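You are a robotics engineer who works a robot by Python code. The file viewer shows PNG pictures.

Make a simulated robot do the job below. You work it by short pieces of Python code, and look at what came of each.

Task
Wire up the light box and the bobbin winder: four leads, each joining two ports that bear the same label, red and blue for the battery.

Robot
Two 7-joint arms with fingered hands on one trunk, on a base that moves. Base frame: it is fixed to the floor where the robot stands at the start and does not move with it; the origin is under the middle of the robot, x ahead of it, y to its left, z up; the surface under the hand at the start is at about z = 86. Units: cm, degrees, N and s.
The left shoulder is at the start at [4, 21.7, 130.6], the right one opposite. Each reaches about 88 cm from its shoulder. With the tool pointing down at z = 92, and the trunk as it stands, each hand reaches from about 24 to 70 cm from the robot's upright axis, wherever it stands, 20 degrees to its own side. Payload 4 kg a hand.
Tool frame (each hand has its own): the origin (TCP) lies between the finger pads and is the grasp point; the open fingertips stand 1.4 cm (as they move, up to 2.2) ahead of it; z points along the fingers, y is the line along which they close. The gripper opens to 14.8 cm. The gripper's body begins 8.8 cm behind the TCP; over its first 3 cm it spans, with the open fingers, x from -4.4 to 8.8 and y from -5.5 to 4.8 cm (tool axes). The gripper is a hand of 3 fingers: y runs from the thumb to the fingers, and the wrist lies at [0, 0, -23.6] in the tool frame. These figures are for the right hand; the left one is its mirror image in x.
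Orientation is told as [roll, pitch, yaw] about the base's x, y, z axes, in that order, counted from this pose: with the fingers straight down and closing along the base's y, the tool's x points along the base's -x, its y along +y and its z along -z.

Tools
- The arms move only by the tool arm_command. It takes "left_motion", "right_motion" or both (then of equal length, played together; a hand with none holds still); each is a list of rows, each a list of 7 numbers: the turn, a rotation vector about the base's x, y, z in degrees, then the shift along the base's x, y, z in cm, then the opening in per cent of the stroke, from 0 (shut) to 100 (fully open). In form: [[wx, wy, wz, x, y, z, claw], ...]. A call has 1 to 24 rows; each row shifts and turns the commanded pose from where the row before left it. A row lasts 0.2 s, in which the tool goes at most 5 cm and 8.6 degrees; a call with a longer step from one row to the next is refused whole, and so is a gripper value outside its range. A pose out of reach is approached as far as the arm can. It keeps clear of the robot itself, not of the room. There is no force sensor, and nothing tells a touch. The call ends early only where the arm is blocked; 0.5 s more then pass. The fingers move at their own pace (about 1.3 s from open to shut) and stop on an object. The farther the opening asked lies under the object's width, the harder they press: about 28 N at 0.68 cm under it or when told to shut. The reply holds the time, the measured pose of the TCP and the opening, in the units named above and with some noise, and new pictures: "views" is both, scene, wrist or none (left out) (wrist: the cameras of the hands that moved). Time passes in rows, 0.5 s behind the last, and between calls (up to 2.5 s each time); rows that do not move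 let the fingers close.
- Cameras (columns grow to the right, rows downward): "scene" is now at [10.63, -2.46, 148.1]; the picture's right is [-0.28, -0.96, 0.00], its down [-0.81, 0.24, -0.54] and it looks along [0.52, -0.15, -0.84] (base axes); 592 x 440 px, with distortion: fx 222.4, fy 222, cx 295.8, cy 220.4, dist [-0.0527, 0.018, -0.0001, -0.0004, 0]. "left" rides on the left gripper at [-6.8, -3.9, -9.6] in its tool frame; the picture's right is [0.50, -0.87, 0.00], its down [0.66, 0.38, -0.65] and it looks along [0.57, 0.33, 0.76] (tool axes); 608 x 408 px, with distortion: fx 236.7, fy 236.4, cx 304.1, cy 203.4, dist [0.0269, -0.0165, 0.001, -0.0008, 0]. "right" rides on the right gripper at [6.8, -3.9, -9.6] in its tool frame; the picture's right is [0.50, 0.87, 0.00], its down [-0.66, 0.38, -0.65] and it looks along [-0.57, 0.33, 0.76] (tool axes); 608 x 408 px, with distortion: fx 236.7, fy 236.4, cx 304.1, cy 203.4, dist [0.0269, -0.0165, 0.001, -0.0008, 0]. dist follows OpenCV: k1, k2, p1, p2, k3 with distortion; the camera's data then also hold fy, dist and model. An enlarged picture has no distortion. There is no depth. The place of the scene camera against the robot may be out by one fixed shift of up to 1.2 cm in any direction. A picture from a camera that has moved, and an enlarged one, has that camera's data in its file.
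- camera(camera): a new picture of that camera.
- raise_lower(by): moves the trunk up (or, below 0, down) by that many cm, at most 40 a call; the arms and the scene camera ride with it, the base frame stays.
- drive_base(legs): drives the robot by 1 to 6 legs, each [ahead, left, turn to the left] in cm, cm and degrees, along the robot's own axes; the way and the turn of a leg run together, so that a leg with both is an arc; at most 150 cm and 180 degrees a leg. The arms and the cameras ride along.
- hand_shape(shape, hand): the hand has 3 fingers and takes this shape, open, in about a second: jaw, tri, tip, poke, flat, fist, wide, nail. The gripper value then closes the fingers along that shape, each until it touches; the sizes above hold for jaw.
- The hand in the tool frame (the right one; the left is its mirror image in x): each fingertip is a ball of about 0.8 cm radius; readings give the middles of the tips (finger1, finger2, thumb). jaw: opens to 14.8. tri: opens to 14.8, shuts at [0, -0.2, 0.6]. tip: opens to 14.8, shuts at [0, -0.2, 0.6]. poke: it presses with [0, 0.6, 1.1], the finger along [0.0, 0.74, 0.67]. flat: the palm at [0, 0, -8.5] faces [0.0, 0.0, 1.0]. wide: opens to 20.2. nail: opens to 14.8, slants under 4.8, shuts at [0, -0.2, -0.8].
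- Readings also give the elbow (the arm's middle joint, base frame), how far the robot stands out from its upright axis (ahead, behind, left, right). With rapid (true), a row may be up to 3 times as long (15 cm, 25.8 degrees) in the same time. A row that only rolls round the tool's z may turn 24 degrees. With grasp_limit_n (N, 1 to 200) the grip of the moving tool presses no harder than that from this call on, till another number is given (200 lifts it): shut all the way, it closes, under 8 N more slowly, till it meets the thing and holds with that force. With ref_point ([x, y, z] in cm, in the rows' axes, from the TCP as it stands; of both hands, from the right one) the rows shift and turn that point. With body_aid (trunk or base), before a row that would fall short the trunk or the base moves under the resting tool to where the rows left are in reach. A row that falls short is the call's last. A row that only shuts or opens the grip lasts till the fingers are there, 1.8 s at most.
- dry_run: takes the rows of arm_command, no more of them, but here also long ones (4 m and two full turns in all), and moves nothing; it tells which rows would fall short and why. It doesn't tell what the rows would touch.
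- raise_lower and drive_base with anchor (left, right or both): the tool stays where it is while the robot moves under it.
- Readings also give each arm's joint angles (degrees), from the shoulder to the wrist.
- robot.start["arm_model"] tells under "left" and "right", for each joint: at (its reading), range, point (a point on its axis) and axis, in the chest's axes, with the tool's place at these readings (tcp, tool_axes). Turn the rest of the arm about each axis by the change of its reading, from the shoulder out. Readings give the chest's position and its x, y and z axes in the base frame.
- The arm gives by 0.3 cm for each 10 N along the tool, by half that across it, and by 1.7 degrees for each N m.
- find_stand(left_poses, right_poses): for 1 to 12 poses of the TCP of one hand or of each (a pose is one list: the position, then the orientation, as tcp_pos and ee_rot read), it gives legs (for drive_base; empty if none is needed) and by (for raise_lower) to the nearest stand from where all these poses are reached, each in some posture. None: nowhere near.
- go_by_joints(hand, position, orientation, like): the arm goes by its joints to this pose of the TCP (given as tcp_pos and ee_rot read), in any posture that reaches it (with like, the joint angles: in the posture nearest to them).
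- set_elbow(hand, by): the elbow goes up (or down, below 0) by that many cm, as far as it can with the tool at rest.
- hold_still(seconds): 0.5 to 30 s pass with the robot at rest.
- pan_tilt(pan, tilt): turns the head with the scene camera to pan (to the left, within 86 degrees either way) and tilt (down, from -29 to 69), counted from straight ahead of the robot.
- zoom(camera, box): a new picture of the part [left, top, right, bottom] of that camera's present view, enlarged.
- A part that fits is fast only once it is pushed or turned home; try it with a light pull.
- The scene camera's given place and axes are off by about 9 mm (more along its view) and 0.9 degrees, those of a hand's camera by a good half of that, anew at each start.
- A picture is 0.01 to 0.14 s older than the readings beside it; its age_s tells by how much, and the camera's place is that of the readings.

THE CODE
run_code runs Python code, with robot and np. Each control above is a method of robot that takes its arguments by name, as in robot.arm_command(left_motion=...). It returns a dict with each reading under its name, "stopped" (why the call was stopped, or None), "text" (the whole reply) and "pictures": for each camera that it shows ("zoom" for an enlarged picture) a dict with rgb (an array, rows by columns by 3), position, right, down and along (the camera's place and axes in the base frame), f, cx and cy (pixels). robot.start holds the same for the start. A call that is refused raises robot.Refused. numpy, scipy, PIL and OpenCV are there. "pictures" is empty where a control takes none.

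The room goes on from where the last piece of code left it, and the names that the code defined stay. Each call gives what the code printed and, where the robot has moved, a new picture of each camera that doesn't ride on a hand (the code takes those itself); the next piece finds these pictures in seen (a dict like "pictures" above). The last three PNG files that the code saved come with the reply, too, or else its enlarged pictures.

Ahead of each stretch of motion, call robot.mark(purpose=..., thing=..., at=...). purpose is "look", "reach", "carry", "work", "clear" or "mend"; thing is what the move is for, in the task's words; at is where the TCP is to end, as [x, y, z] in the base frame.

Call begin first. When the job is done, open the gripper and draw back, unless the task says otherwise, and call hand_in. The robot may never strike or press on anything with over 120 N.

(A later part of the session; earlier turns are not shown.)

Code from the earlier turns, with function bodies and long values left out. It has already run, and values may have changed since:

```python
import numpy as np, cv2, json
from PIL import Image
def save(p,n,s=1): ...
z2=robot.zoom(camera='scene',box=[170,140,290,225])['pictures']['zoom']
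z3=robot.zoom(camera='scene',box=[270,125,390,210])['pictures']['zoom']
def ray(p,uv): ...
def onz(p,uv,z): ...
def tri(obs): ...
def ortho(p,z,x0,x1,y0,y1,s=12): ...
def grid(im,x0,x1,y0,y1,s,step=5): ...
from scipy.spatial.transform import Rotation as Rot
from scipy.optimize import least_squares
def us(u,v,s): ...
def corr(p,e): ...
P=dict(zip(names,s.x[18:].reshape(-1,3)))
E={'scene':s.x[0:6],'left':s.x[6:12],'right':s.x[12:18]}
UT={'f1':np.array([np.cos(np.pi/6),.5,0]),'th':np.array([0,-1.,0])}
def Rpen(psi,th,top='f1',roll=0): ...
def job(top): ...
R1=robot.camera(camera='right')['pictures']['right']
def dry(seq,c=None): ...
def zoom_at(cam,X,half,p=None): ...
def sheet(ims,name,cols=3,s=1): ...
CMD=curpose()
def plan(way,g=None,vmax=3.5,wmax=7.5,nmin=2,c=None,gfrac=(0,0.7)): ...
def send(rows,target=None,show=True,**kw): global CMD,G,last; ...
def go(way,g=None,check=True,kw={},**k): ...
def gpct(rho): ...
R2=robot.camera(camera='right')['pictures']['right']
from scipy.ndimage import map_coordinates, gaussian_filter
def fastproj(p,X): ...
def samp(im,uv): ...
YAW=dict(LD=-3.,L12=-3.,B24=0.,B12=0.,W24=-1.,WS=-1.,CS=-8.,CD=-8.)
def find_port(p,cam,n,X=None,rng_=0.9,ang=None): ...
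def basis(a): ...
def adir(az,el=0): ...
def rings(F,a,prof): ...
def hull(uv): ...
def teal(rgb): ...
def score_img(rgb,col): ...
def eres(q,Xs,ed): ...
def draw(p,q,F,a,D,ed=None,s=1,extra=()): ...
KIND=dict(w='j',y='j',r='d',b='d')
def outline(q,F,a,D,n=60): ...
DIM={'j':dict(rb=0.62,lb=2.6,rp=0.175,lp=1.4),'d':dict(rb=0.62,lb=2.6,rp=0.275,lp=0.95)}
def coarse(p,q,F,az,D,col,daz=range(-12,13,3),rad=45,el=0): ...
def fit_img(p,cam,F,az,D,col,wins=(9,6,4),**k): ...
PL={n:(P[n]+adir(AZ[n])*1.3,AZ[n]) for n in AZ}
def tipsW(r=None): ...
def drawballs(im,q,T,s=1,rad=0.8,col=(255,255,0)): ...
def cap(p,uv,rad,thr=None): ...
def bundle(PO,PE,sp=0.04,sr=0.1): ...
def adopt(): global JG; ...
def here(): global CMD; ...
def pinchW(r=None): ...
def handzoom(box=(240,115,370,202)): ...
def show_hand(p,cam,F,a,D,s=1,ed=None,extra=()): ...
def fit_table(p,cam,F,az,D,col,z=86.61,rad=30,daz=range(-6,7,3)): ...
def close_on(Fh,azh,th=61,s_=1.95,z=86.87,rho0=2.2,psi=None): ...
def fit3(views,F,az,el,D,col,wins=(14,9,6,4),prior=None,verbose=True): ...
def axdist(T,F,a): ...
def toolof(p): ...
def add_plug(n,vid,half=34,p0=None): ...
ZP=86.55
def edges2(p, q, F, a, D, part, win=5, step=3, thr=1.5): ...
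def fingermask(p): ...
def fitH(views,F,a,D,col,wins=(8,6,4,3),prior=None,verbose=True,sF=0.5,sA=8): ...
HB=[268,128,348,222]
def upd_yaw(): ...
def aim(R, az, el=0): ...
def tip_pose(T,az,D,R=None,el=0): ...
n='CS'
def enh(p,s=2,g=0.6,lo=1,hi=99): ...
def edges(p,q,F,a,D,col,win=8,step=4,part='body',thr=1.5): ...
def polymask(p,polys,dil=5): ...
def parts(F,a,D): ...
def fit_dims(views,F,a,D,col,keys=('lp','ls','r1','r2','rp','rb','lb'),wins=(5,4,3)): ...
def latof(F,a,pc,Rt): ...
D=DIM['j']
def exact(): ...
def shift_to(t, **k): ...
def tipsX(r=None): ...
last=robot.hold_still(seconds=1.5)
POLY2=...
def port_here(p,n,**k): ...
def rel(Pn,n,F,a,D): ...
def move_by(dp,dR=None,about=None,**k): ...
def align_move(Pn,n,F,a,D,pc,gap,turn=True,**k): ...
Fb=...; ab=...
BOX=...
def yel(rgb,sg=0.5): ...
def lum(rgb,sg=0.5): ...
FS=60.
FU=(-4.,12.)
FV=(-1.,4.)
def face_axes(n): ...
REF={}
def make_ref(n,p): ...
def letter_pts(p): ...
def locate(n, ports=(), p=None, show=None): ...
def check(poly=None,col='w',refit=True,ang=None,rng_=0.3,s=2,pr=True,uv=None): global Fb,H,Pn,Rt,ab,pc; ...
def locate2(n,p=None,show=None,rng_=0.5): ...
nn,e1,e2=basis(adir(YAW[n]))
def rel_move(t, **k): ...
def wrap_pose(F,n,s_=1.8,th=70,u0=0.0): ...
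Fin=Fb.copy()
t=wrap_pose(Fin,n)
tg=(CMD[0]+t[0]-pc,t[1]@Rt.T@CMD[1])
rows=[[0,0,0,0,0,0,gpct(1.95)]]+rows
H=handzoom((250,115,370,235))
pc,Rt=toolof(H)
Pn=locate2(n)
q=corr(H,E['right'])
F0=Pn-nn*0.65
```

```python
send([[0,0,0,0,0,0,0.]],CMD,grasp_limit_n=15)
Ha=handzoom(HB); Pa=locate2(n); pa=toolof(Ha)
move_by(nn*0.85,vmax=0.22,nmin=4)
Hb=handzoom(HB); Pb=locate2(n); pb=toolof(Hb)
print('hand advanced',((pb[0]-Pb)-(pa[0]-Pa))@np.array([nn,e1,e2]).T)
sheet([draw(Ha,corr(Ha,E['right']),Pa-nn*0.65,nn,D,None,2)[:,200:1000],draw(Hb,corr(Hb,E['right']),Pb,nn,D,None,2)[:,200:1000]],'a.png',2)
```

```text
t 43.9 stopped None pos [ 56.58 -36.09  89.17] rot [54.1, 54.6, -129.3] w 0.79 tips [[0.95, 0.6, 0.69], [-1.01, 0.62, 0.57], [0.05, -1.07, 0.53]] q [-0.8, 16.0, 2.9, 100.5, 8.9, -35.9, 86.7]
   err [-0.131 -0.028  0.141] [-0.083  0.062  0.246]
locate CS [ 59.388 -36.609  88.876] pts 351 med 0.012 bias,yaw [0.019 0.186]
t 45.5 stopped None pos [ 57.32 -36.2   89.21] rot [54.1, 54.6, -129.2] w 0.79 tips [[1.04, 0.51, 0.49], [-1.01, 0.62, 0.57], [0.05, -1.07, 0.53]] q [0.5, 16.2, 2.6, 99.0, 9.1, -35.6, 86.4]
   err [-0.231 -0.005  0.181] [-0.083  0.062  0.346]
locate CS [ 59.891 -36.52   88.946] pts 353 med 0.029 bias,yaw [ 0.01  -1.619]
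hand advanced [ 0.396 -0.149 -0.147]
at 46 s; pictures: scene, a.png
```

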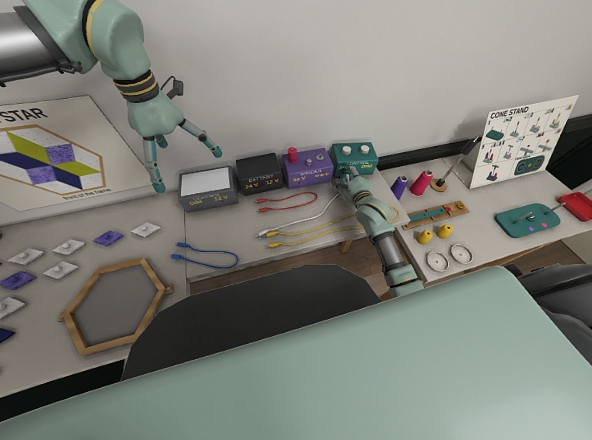

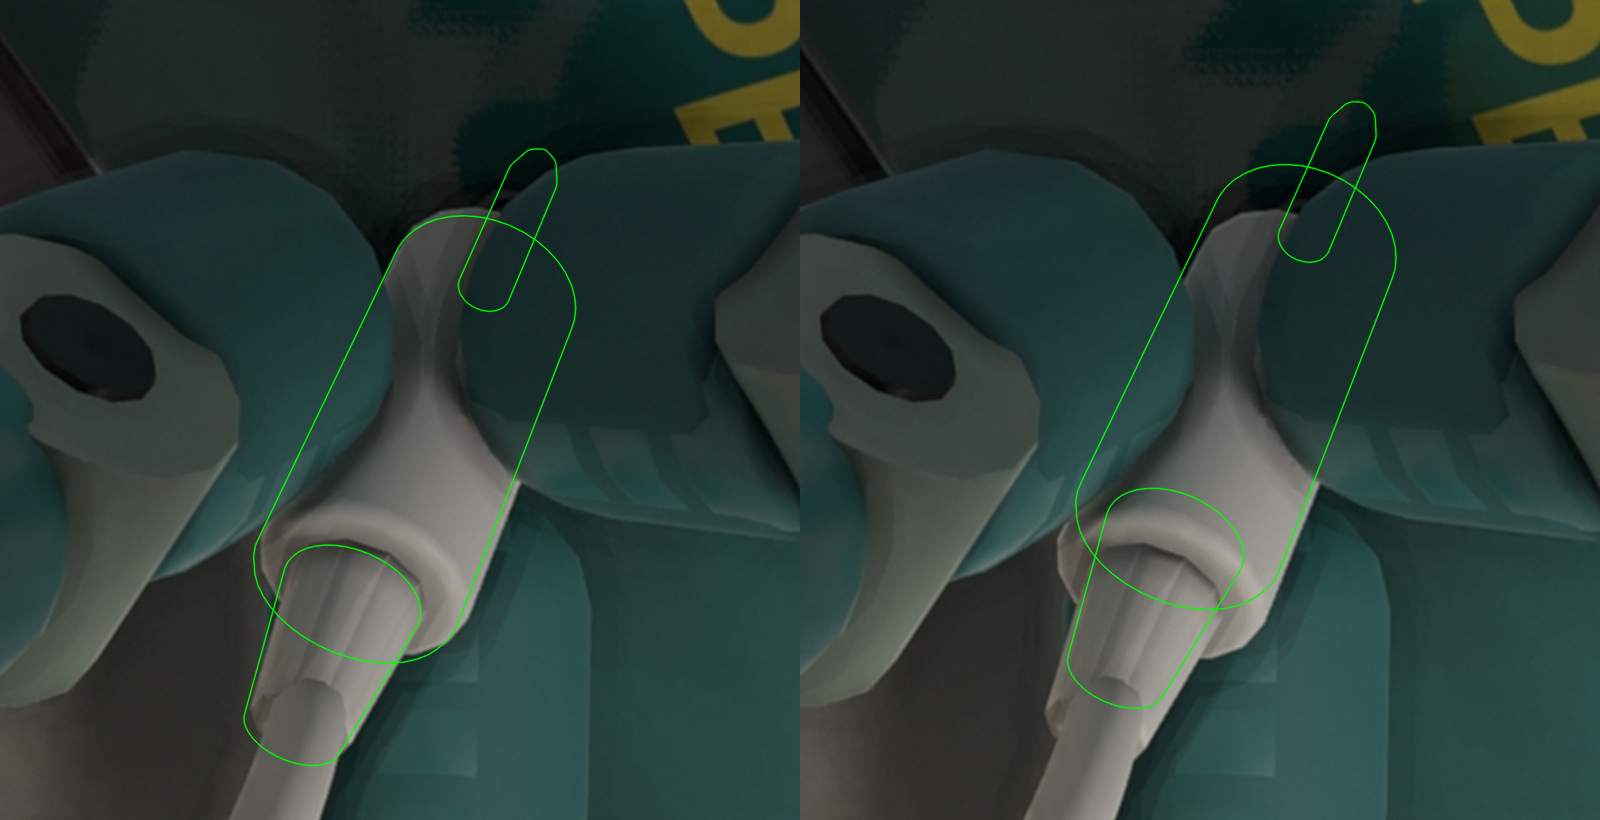

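```python
SA=robot.zoom(camera='scene',box=[270,125,390,210])['pictures']['zoom']
sheet([z3,SA],'a.png',2,1.5)
Rn=robot.camera(camera='right')['pictures']['right']; save(Rn,'R.png',1.6)
ZL=robot.zoom(camera='left',box=[0,0,300,200])['pictures']['zoom']; save(ZL,'b.png',1.5)
```

```text
at 47 s; pictures: a.png, R.png, b.png
```

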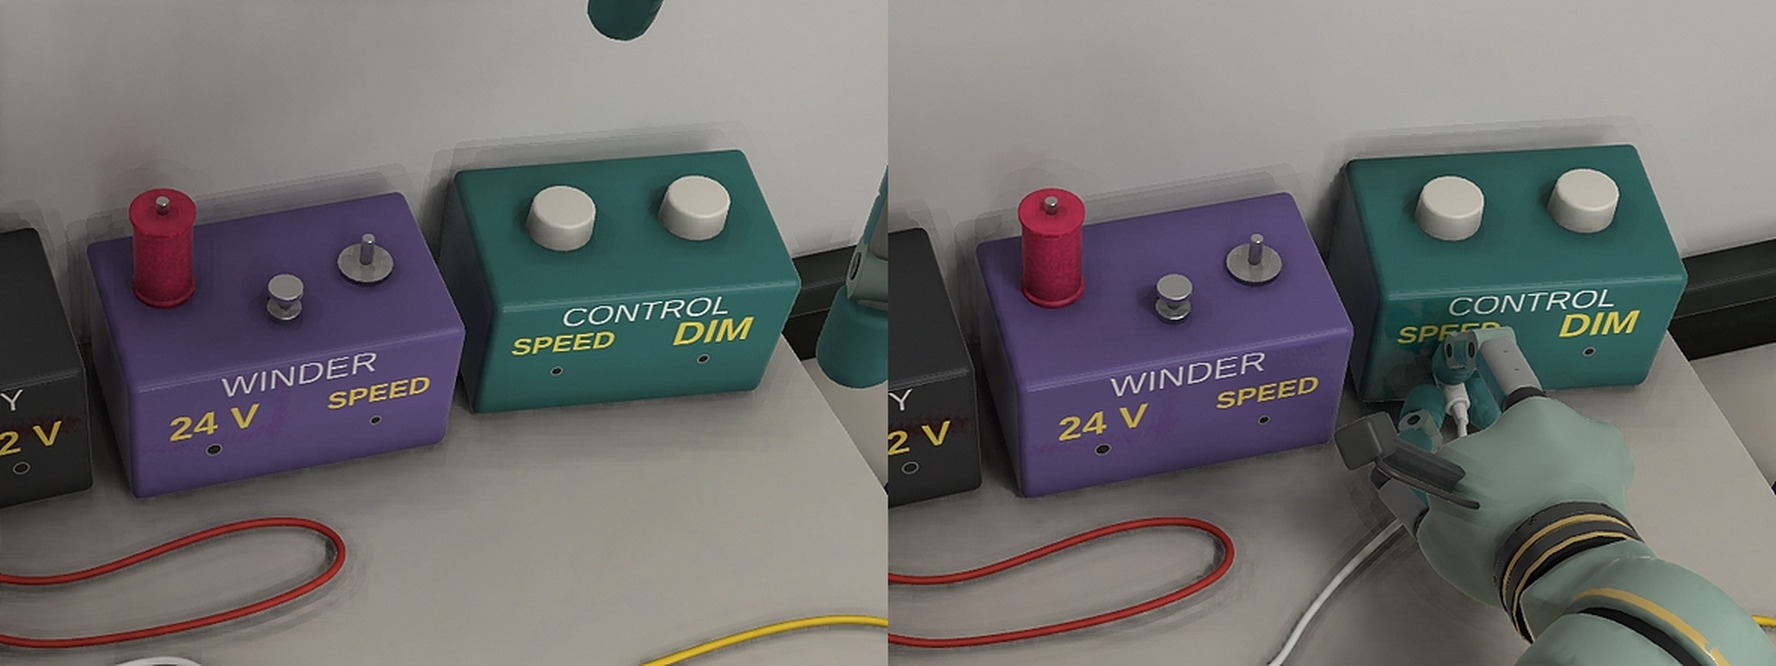

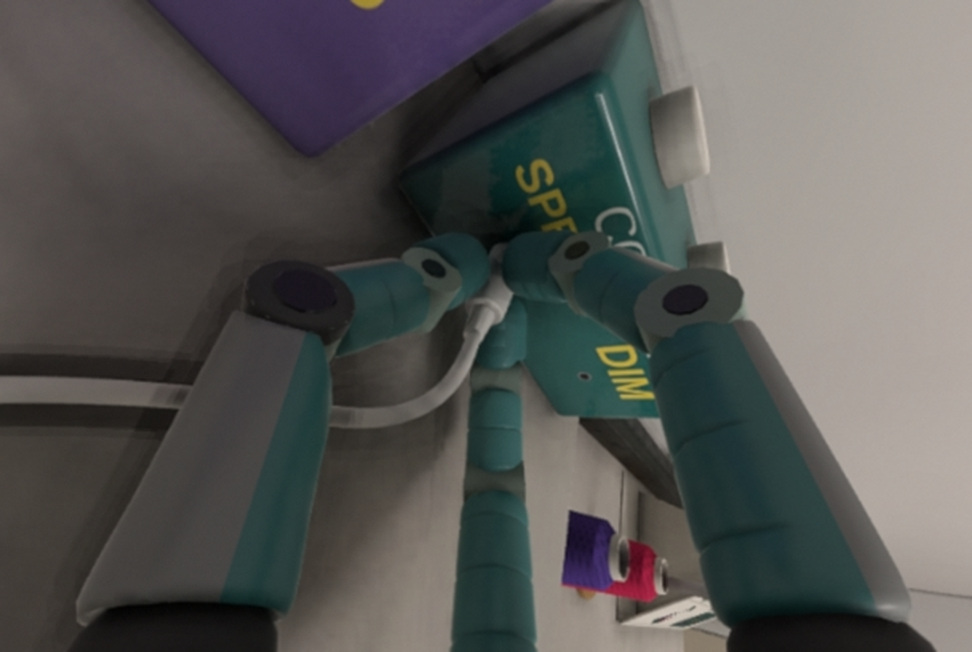

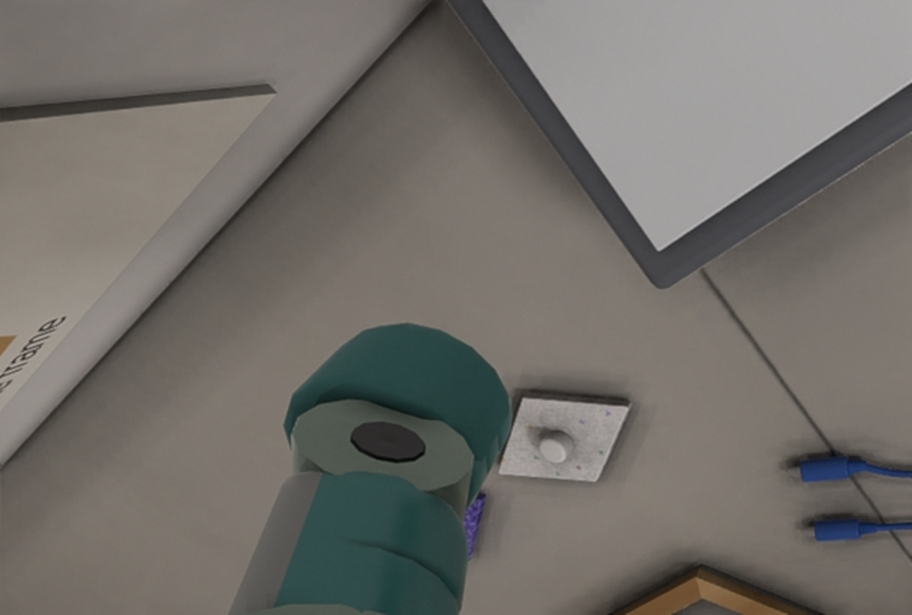

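```python
ql=corr(ZL,E['left'])
for uv in ((435,3),(250,200),(3,467)): print('wall foot',onz(ql,us(*uv,1.5),85.95))
qs=corr(z3,E['scene'])
def onface(q,uv,n):
    o,d=ray(q,uv); nn=adir(YAW[n]); return o+d*((P[n]-o)@nn)/(d@nn)
print('ctrl top front',onface(qs,us(500,308,1.5),'CS'),onface(qs,us(798,280,1.5),'CS'),'bottom',onface(qs,us(478,413,1.5),'CS'),onface(qs,us(753,389,1.5),'CS'))
print('winder top front',onface(qs,us(132,393,1.5),'WS'),onface(qs,us(462,328,1.5),'WS'),'bottom',onface(qs,us(138,497,1.5),'WS'),onface(qs,us(442,441,1.5),'WS'))
ZB=robot.zoom(camera='scene',box=[340,125,440,200])['pictures']['zoom']; save(ZB,'b.png',1.6)
zt=93.9
print('ctrl back',onz(qs,us(458,170,1.5),zt),onz(qs,us(741,149,1.5),zt),'now',onz(corr(SA,E['scene']),us(1349-888,159,1.5),zt),onz(corr(SA,E['scene']),us(1636-888,145,1.5),zt))
print('winder back',onz(qs,us(88,242,1.5),zt),onz(qs,us(403,193,1.5),zt))
q2=corr(z2,E['scene']); print('bat back',onz(q2,(327,113),zt),onz(q2,(519,80),zt),'LB back',onz(q2,(48,181),zt),onz(q2,(306,141),zt),'bat top front',onface(q2,(350,216),'B24'),onface(q2,(549,181),'B24'),'LB',onface(q2,(41,306),'LD'),onface(q2,(317,263),'LD'))
print('wall foot scene',onz(q2,(0,267),85.95),onz(q2,(40,259),85.95))
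```

```text
wall foot [69.98  23.604 85.95 ]
wall foot [70.035 36.871 85.95 ]
wall foot [70.036 63.424 85.95 ]
ctrl top front [ 59.913 -33.015  93.522] [ 57.665 -47.194  93.692] bottom [ 59.9   -33.097  86.397] [ 57.652 -47.272  86.349]
winder top front [ 59.207 -15.025  93.738] [ 58.618 -30.521  94.136] bottom [ 59.203 -15.133  86.499] [ 58.612 -30.667  86.433]
ctrl back [ 69.064 -34.367  93.9  ] [ 66.702 -48.607  93.9  ] now [ 69.812 -34.792  93.9  ] [ 66.908 -49.093  93.9  ]
winder back [ 69.027 -15.469  93.9  ] [ 68.215 -31.165  93.9  ]
bat back [70.93   0.469 93.9  ] [ 70.563 -13.373  93.9  ] LB back [69.509 19.447 93.9  ] [68.568  2.248 93.9  ] bat top front [60.447  0.306 94.347] [ 60.405 -13.076  93.839] LB [58.75  19.964 93.835] [57.965  3.024 93.345]
wall foot scene [70.469 26.242 85.95 ] [70.459 23.43  85.95 ]
at 47 s; pictures: b.png
```

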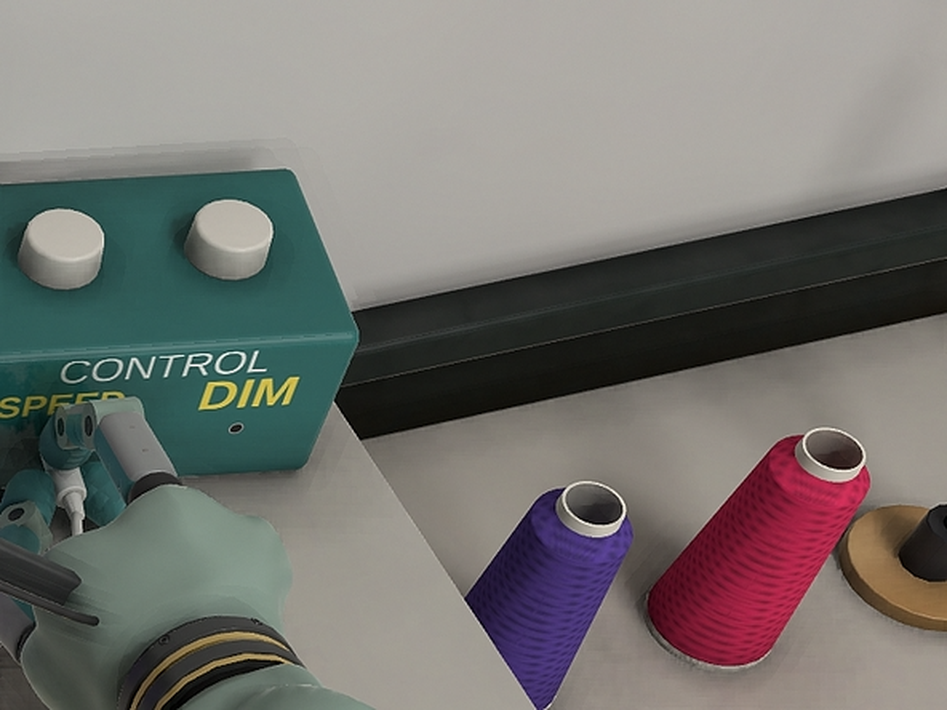

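```python
print(tri([(corr(R1,E['right']),us(666,148,1.6)),(corr(R2,E['right']),us(710,232,1.6)),(corr(ZL,E['left']),us(276,91,1.5))]))
print(tri([(corr(R1,E['right']),us(666,148,1.6)),(corr(R2,E['right']),us(710,232,1.6))]))
for uv in ((655,150),(690,40)): print(onz(corr(R1,E['right']),us(*uv,1.6),85.95))
ZL2=robot.zoom(camera='left',box=[0,0,150,100])['pictures']['zoom']; Image.fromarray(enh(ZL2,2)).save('a.png')
ZS=robot.zoom(camera='scene',box=[130,160,200,212])['pictures']['zoom']; Image.fromarray(enh(ZS,2)).save('b.png')
```

```text
(array([69.814, 27.996, 91.502]), [0.15, 0.09, 0.06])
(array([69.464, 27.483, 91.679]), [0.1, 0.1])
[74.904 35.28  85.95 ]
[70.389 56.857 85.95 ]
at 47 s; pictures: a.png, b.png
```

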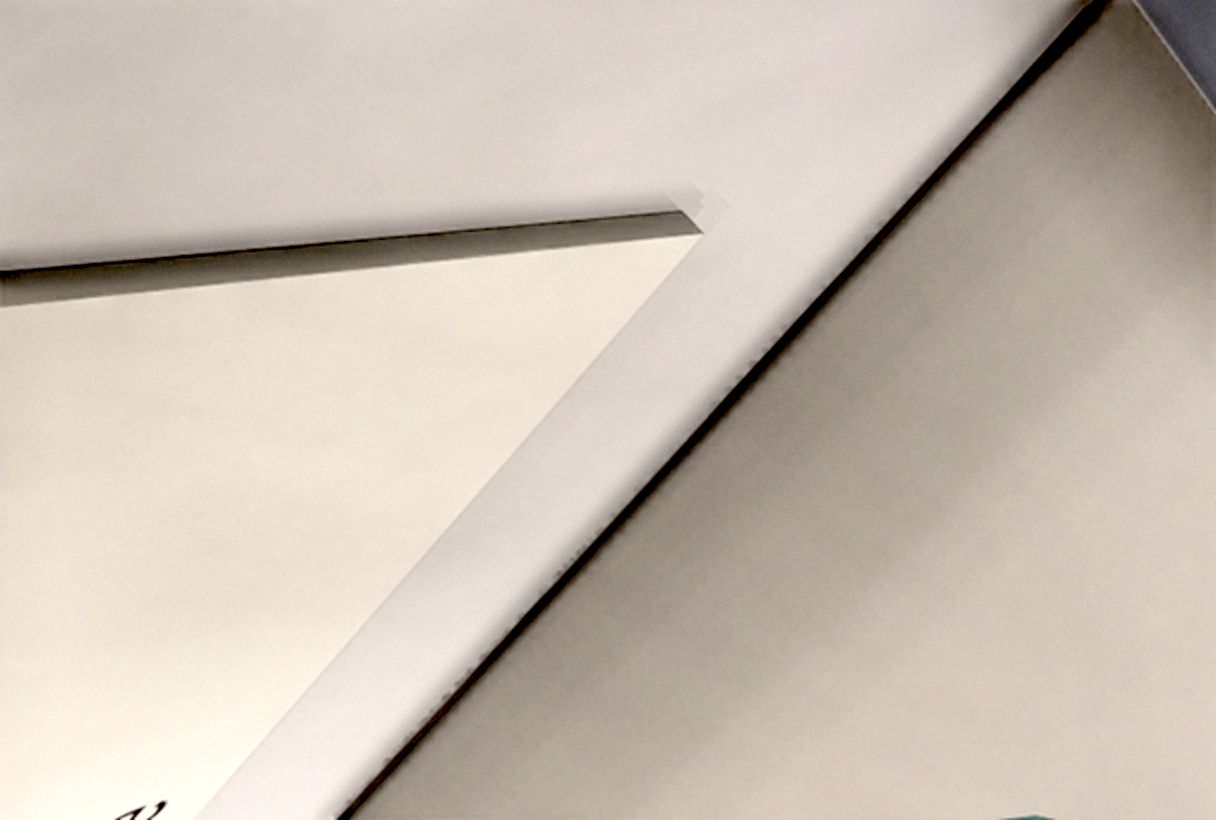

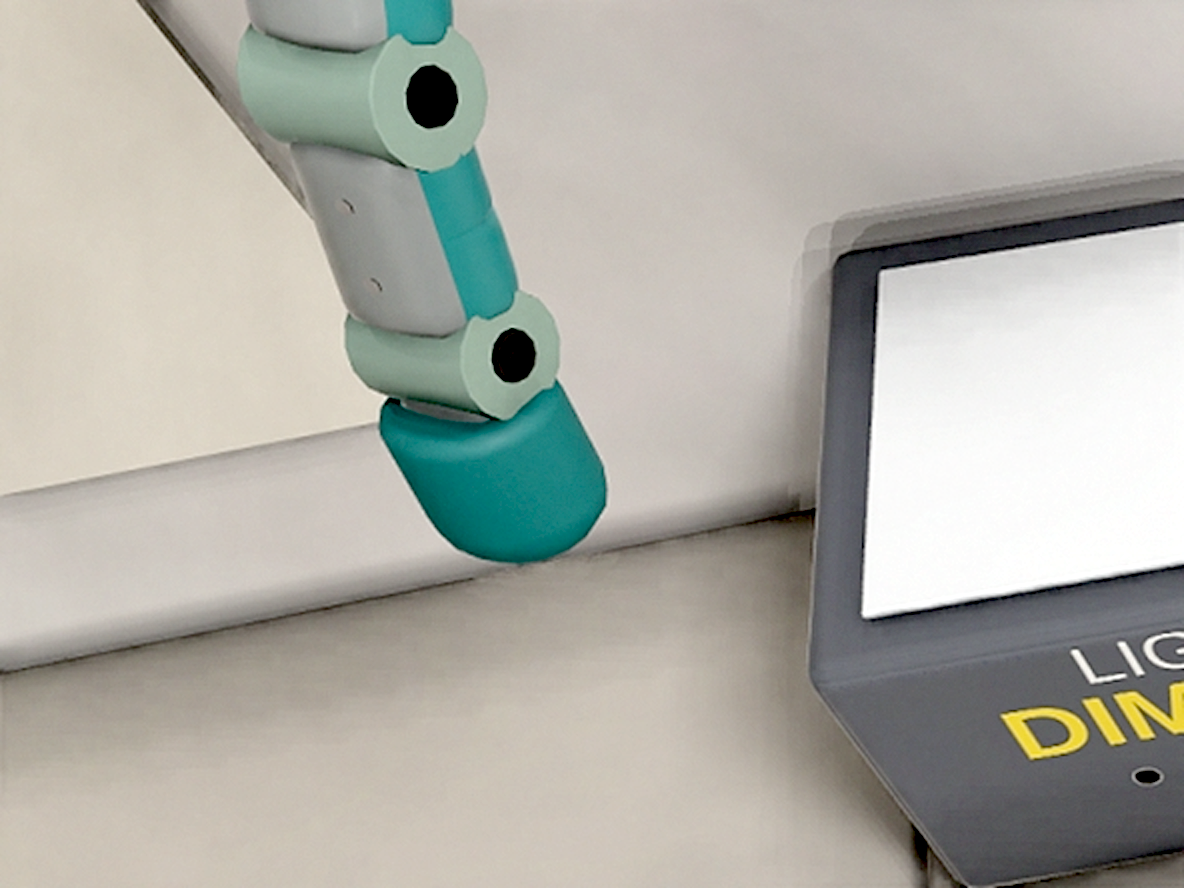

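```python
P0={k:v.copy() for k,v in P.items()}; YAW0=dict(YAW)
def set_box(n,X,yaw):
    Rz=Rot.from_rotvec([0,0,np.radians(yaw-YAW[n])]).as_matrix(); c=P[n].copy()
    for k in BOX[n]:
        v=X+Rz@(P[k]-c); P[k]=np.array([v[0],v[1],P[k][2]])
    for k in BOX[n]: YAW[k]=yaw
def locate3(n,guess=np.zeros(3),yaws=(-4,-2,0,2,4),rng_=0.6,p=None,show=None,update=True,cam='right'):
    O_,eu,ev,nn=face_axes(n); ref=REF[BOX[n][0]]
    if p is None: p=robot.zoom(camera='right',box=[255,20,455,290])['pictures']['zoom']
    q=corr(p,E[cam]); x=letter_pts(p); Rq=np.array([q['right'],q['down'],q['along']])
    d=np.c_[(x-[q['cx'],q['cy']])/q['f'],np.ones(len(x))]@Rq; o=q['position']
    def back(s_,d,dy=0):
        Rz=Rot.from_rotvec([0,0,np.radians(dy)]).as_matrix(); c=P[n]+s_; O2=c+Rz@(O_-P[n]); n2=Rz@nn
        X=o+d*(((O2-o)@n2)/(d@n2))[:,None]; return np.c_[(X-O2)@(Rz@eu),(X-O2)@ev]
    sdist=lambda w:samp(ref['sd'],(w-[FU[0],FV[0]])*FS)
    w=back(guess,d); ok=(w[:,0]>FU[0])&(w[:,0]<FU[1])&(w[:,1]>0.3)&(w[:,1]<3.4); d=d[ok]
    dr=P[n]-o; dr/=np.linalg.norm(dr); gs=np.arange(-rng_,rng_+.01,.06); sh=np.stack(np.meshgrid(gs,gs),-1).reshape(-1,1,2); c_=[]
    for dy in yaws:
        for t in np.arange(-.8,.81,.2):
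            w=back(guess+dr*t,d[::4],dy); c=np.minimum(np.abs(sdist(w[None]-sh)),.08).mean(1); k=c.argmin(); c_.append((c[k],tuple(guess+dr*t+eu*sh[k,0,0]+ev*sh[k,0,1]),dy))
    rs=lambda z:np.r_[(sdist(back(z[:3],d,z[4]))-z[3])/0.012,z[3]/0.01,np.ones(9)*z[2]/0.15]
    out=[]
    for c,s0,dy in sorted(c_)[:4]:
        z=np.r_[s0,0,dy]
        for fs in (3,1): r=least_squares(rs,z,loss='cauchy',f_scale=fs); z=r.x
        out.append((r.cost,tuple(z)))
    z=np.array(min(out)[1]); e=sdist(back(z[:3],d,z[4]))-z[3]; Rz=Rot.from_rotvec([0,0,np.radians(z[4])]).as_matrix()
    pt=ref['pts'][n]; X=P[n]+z[:3]+Rz@(O_-P[n]+eu*pt[0]+ev*pt[1]); yaw=YAW[n]+z[4]
    print('locate',n,X,'yaw',round(yaw,2),'pts',len(d),'med',np.median(np.abs(e)).round(3))
    if update and np.median(np.abs(e))<0.02: set_box(n,P[n]+z[:3],yaw)
    return X
def seat(n,col,g0,mask=None):
    # plug on the port's axis: how far its body stands off the face
    global H,pc,Rt
    H=handzoom(HB); pc,Rt=toolof(H); q=corr(H,E['right']); nn,e1,e2=basis(adir(YAW[n]))
    if mask: H['fm']=polymask(H,mask,5)
    S=gaussian_filter(score_img(H['rgb'],col),1.5); gy,gx=np.gradient(S); m=1-fingermask(H).astype(float); best=(-1,)
    for g in np.arange(-0.2,1.3,0.04):
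        for i in (-.08,0,.08):
            x,nr=outline(q,Pn-nn*g+e2*i,nn,D,120); v=np.sqrt(np.clip(-(samp(gx*m,x)*nr[:,0]+samp(gy*m,x)*nr[:,1]),0,None)).mean()
            if v>best[0]: best=(v,g,i)
    F,a,eds=fitH([(H,'right')],Pn-nn*best[1]+e2*best[2],nn,dict(D,lp=0.3),col,wins=(8,5,3),sF=0.2,sA=2,prior=lambda F,a:np.tile([(F-Pn)@e1/0.04,(F-Pn)@e2/0.04],4),verbose=False)
    print('gap',round(float((Pn-F)@nn),3),'off',np.round([(F-Pn)@e1,(F-Pn)@e2],2),'axis',np.degrees([a@e1,a@e2]).round(1),'edges',len(eds[0]))
    return F,a,draw(H,q,F,a,D,eds[0],2,extra=fastproj(q,Pn))
WRAP=[[(0,140),(110,100),(195,74),(250,85),(285,120),(297,175),(285,215),(225,268),(175,290),(0,360)],[(330,165),(340,115),(380,78),(500,70),(608,60),(608,400),(500,265),(390,255),(350,228)]]
Pn=locate3(n,guess=nn*0.7); Fs,as_,im0=seat(n,'w',0.65,WRAP)
nn=adir(YAW[n]); print('hand yaw',np.degrees(np.arctan2(Rt[1,2],Rt[0,2])))
move_by(nn*0.9,vmax=0.22,nmin=4)
Pn=locate3(n,guess=nn*0.6); Fs,as_,im1=seat(n,'w',0.65,WRAP); sheet([im0[:,200:1000],im1[:,200:1000]],'a.png',2)
```

```text
locate CS [ 60.189 -36.83   88.983] yaw -10.63 pts 351 med 0.01
gap 0.615 off [0.05 0.09] axis [ 0.3 -1. ] edges 112
hand yaw -9.09152583903504
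t 48.5 stopped None pos [ 58.02 -36.36  89.18] rot [54.2, 54.5, -129.2] w 0.79 tips [[0.91, 0.42, 0.48], [-1.01, 0.62, 0.57], [0.05, -1.07, 0.53]] q [1.8, 16.2, 2.4, 97.4, 9.1, -35.3, 86.1]
   err [-0.415  0.001  0.151] [-0.197  0.081  0.265]
locate CS [ 60.223 -36.769  88.843] yaw -10.57 pts 310 med 0.009
gap 0.139 off [0.08 0.1 ] axis [-1.1 -1.3] edges 107
at 49 s; pictures: scene, a.png
```

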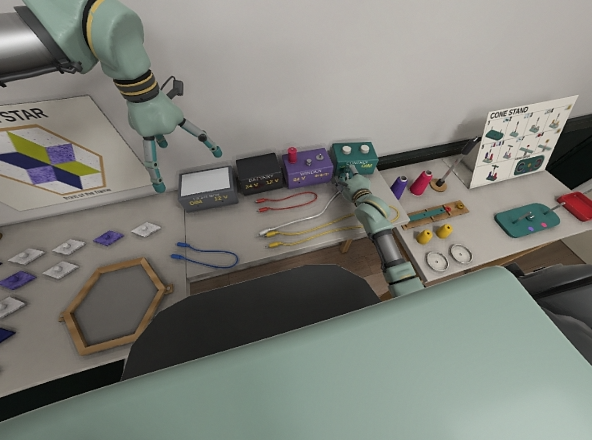

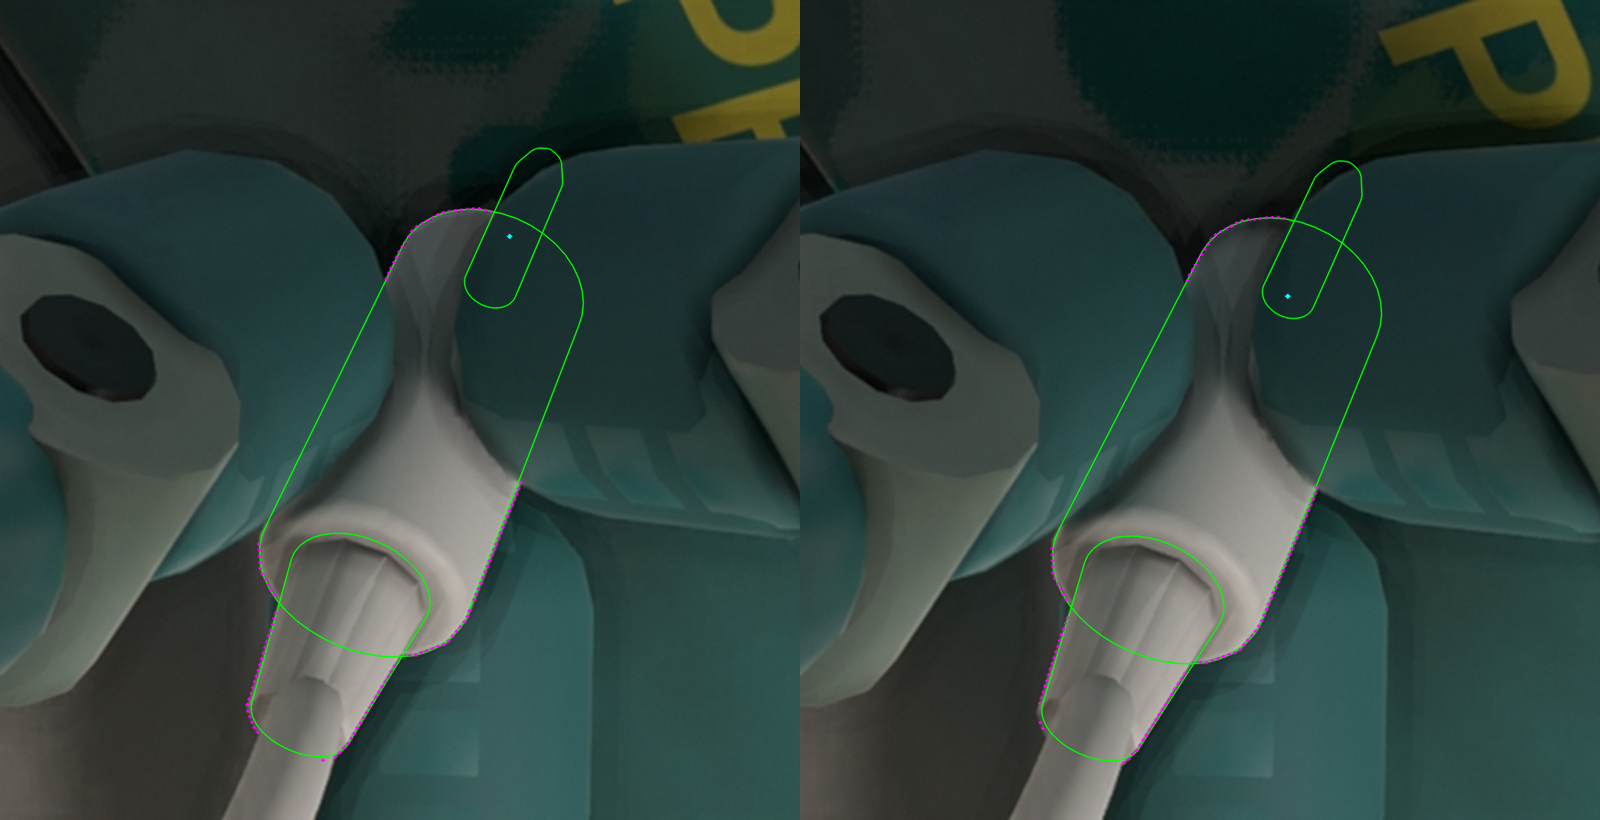

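```python
nn=adir(YAW[n])
move_by(nn*0.35,vmax=0.2,nmin=2)
Pn=locate3(n,yaws=(-1,0,1,3)); Fs,as_,im0=seat(n,'w',0.1,WRAP); Hhome=H
```

```text
t 49.3 stopped None pos [ 58.07 -36.36  89.21] rot [54.0, 54.5, -129.3] w 0.8 tips [[0.91, 0.42, 0.48], [-1.01, 0.62, 0.57], [0.05, -1.07, 0.53]] q [2.0, 16.2, 2.3, 97.1, 9.2, -35.4, 86.1]
   err [-0.709  0.066  0.181] [-0.124  0.17   0.328]
locate CS [ 60.129 -36.693  88.863] yaw -10.44 pts 303 med 0.01
gap 0.092 off [0.07 0.09] axis [-1.4 -1.8] edges 108
at 49 s; pictures: scene, 213_zoom.png, 214_zoom.png
```

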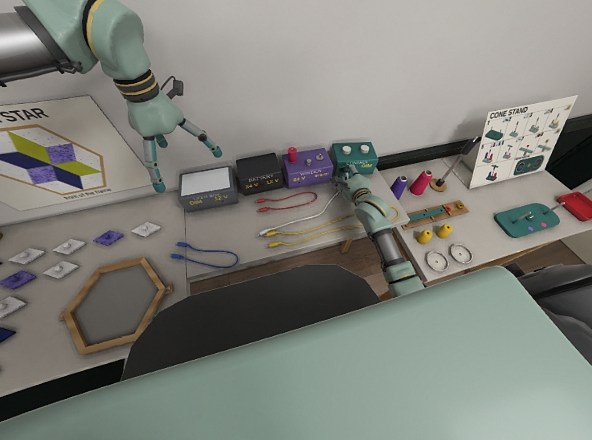

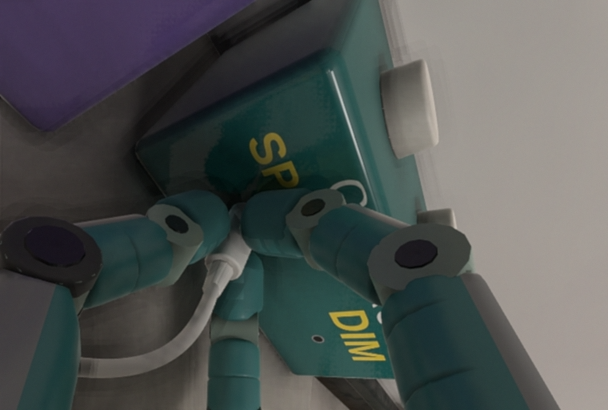

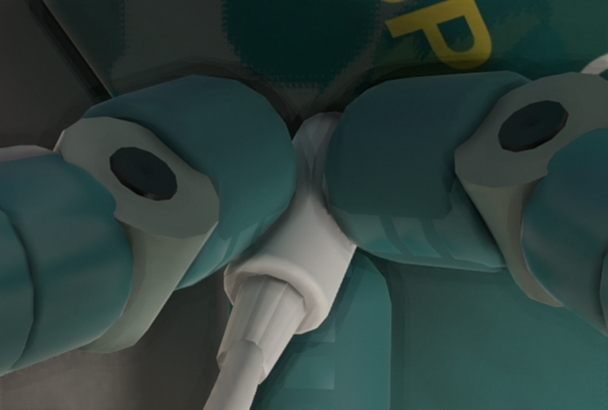

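```python
robot.mark(purpose='work',thing='light pull on the white plug',at=[float(v) for v in CMD[0]-nn*0.95])
move_by(-nn*0.95,vmax=0.25,nmin=4)
Pn=locate3(n,yaws=(-1,0,1)); Fs,as_,im1=seat(n,'w',0.1,WRAP); sheet([im0[:,200:1000],im1[:,200:1000]],'a.png',2)
```

```text
t 50.6 stopped None pos [ 57.98 -36.31  89.23] rot [54.2, 54.6, -129.1] w 0.78 tips [[0.95, 0.56, 0.64], [-1.01, 0.62, 0.57], [0.05, -1.07, 0.53]] q [1.3, 16.1, 2.6, 98.0, 9.1, -35.2, 86.0]
   err [ 0.135 -0.059  0.201] [-0.12   0.017  0.364]
locate CS [ 60.006 -36.698  88.943] yaw -10.32 pts 311 med 0.011
gap 0.019 off [0.03 0.06] axis [-0.9 -0.4] edges 104
at 51 s; pictures: scene, a.png
```

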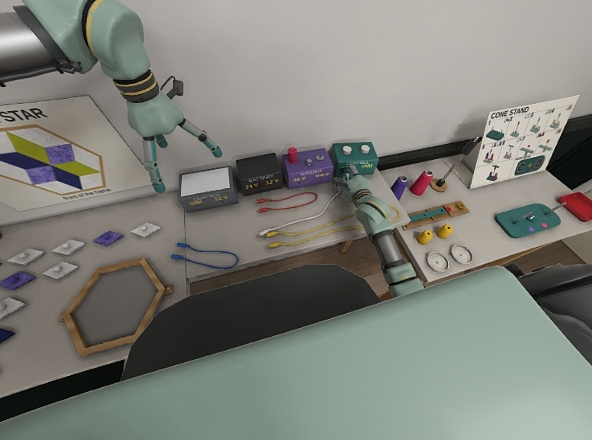

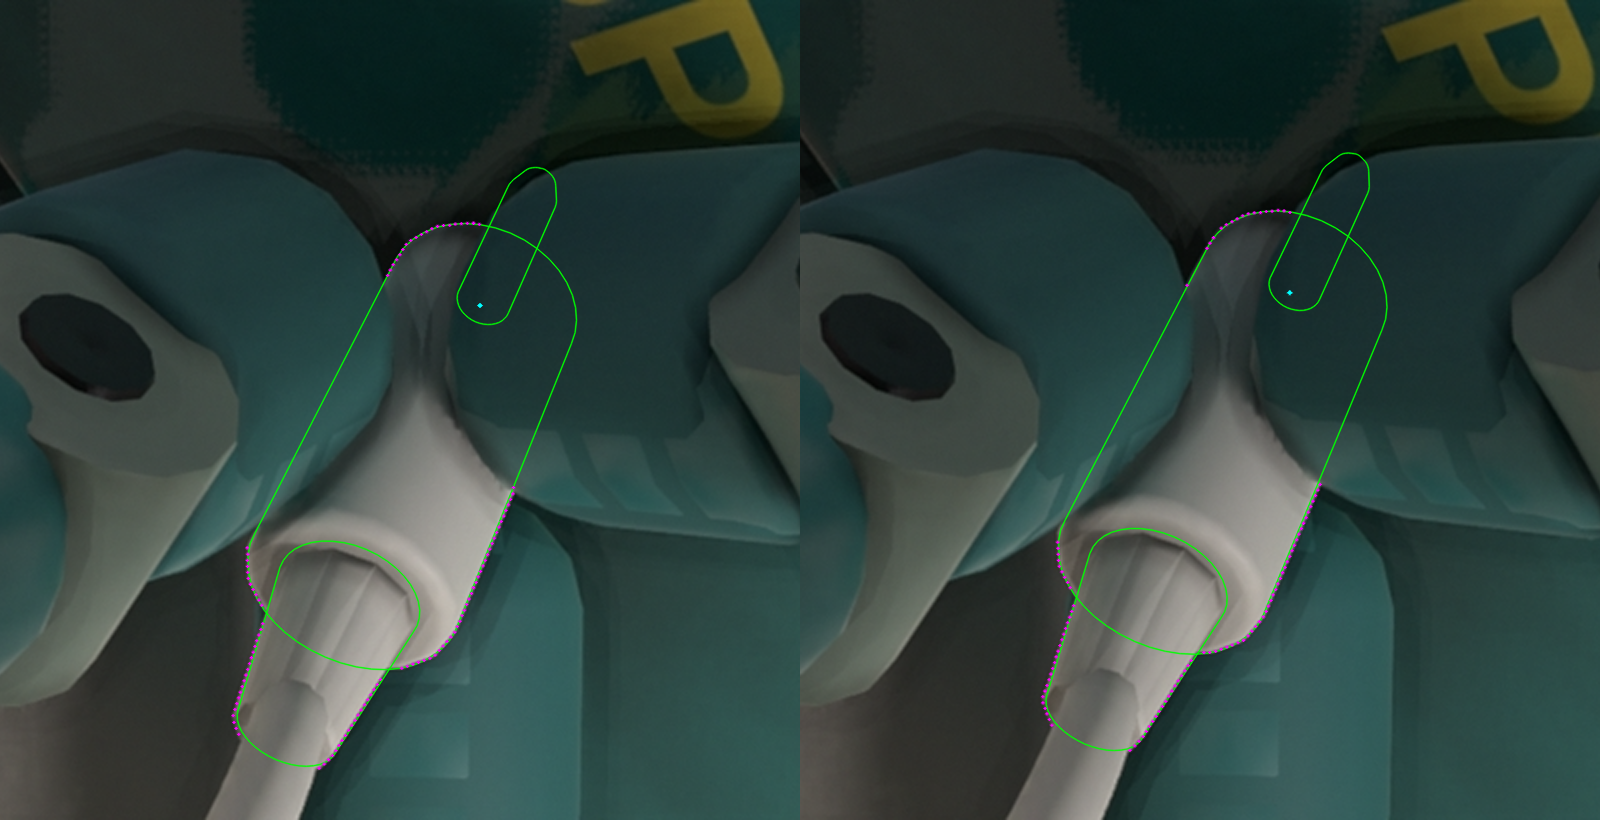

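```python
def topview(name='o.png',box=(160,125,420,320),ext=(32,66,-52,28),s=14,z=86.2):
    ZA=robot.zoom(camera='scene',box=list(box))['pictures']['zoom']
    Image.fromarray(grid(ortho(corr(ZA,E['scene']),z,*ext,s),*ext,s)).save(name)
def find_scene(nm,C,az,daz=range(-30,31,5),rad=70,half=22):
    D_=DIM[KIND[nm[0]]]; C=np.array([C[0],C[1],ZP]); p=zoom_at('scene',C,half)
    F,az,ed,s__=fit_table(p,'scene',C+adir(az)*1.3,az,D_,nm[0],z=ZP,rad=rad,daz=daz); PL[nm]=(F,az); print(nm,F,round(az,1),len(ed),round(s__,2))
    return draw(p,corr(p,E['scene']),F,adir(az),D_,ed,1.5)
topview()
sheet([find_scene('w2',[44,-1],100),find_scene('y1',PL['y1'][0]-[0,1.3,0],90,rad=30)],'a.png',2)
```

```text
w2 [44.081 -1.766 86.55 ] 105.4 54 0.73
y1 [43.269 -3.696 86.55 ] 90.0 54 0.4
at 51 s; pictures: o.png, a.png
```

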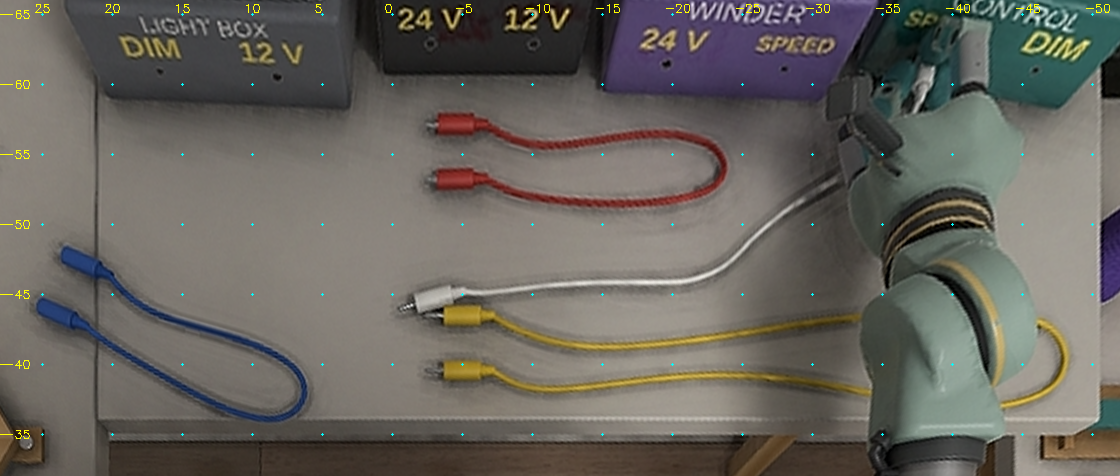

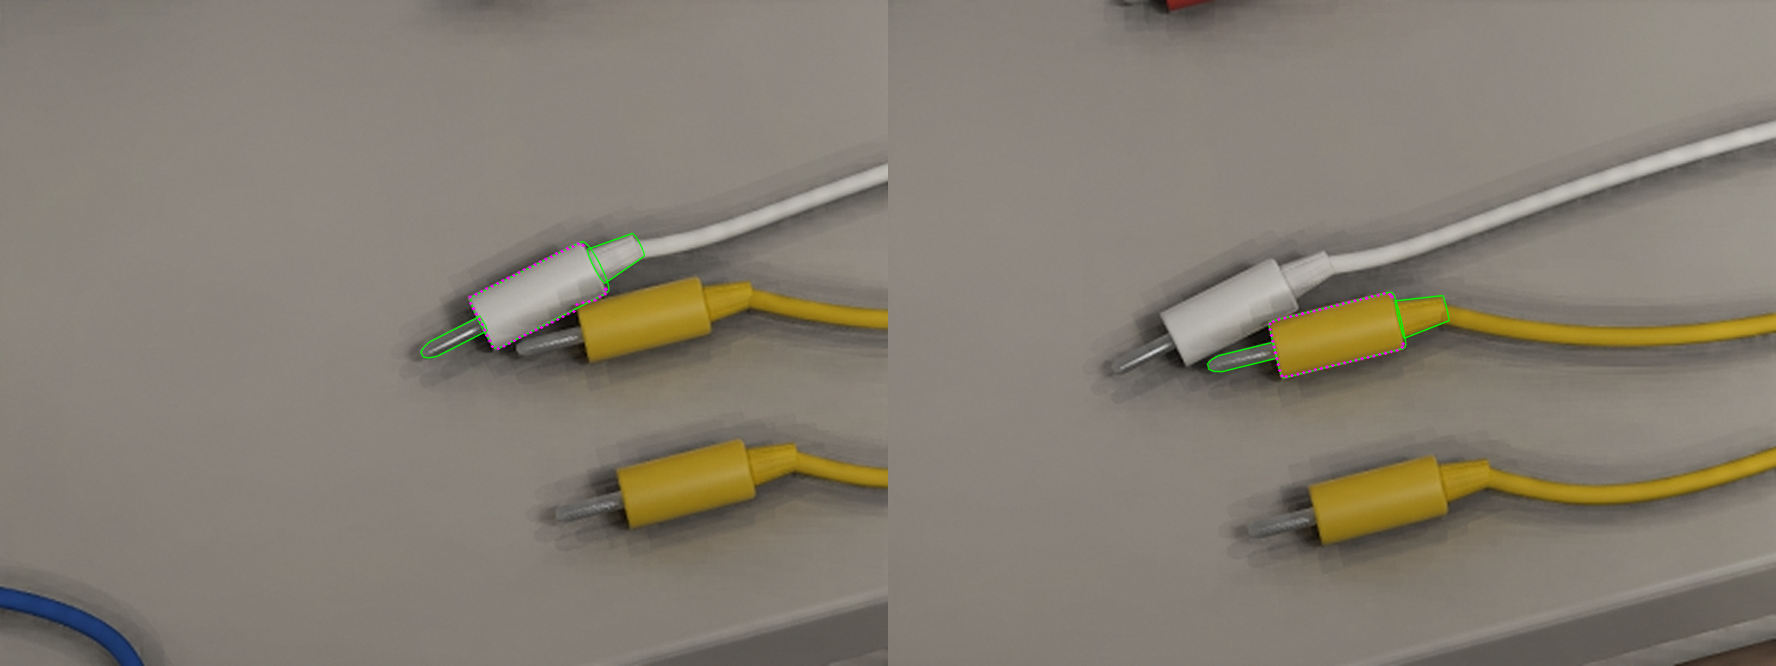

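```python
nn,e1,e2=basis(adir(YAW[n])); Fs0=Fs.copy()
t=wrap_pose(Pn-e2*0.4+e1*0.05,n,s_=4.9,th=68); tg=(CMD[0]+t[0]-pc,t[1]@Rt.T@CMD[1])
robot.mark(purpose='clear',thing='white plug in the control box',at=[float(v) for v in tg[0]])
rows,ps=plan([tg],g=gpct(2.0),vmax=0.8,wmax=4,gfrac=(-1,0)); send([[0,0,0,0,0,0,gpct(2.0)]]+rows,tg)
Pn=locate3(n,yaws=(-1,0,1))
H=handzoom((235,75,385,260)); pc,Rt=toolof(H); q=corr(H,E['right'])
Image.fromarray(drawballs(draw(H,q,Pn,nn,D,None,2,extra=fastproj(q,pc+Rt@[0,0,.6])),q,np.array(last['right_fingertips'])@Rt.T+pc,2)).save('a.png')
save(zoom_at('scene',Pn-nn*2,18),'b.png',1.5)
```

```text
t 53.4 stopped None pos [ 54.44 -35.63  88.52] rot [50.6, 53.6, -133.4] w 2.49 tips [[1.76, 1.06, 0.63], [-1.73, 1.01, 0.57], [0.0, -2.09, 0.67]] q [-3.6, 15.0, 3.5, 104.4, 8.7, -40.2, 88.9]
   err [-0.149 -0.066 -0.072] [0.061 0.102 0.312]
locate CS [ 60.173 -36.792  88.971] yaw -10.61 pts 342 med 0.01
at 54 s; pictures: scene, a.png, b.png
```

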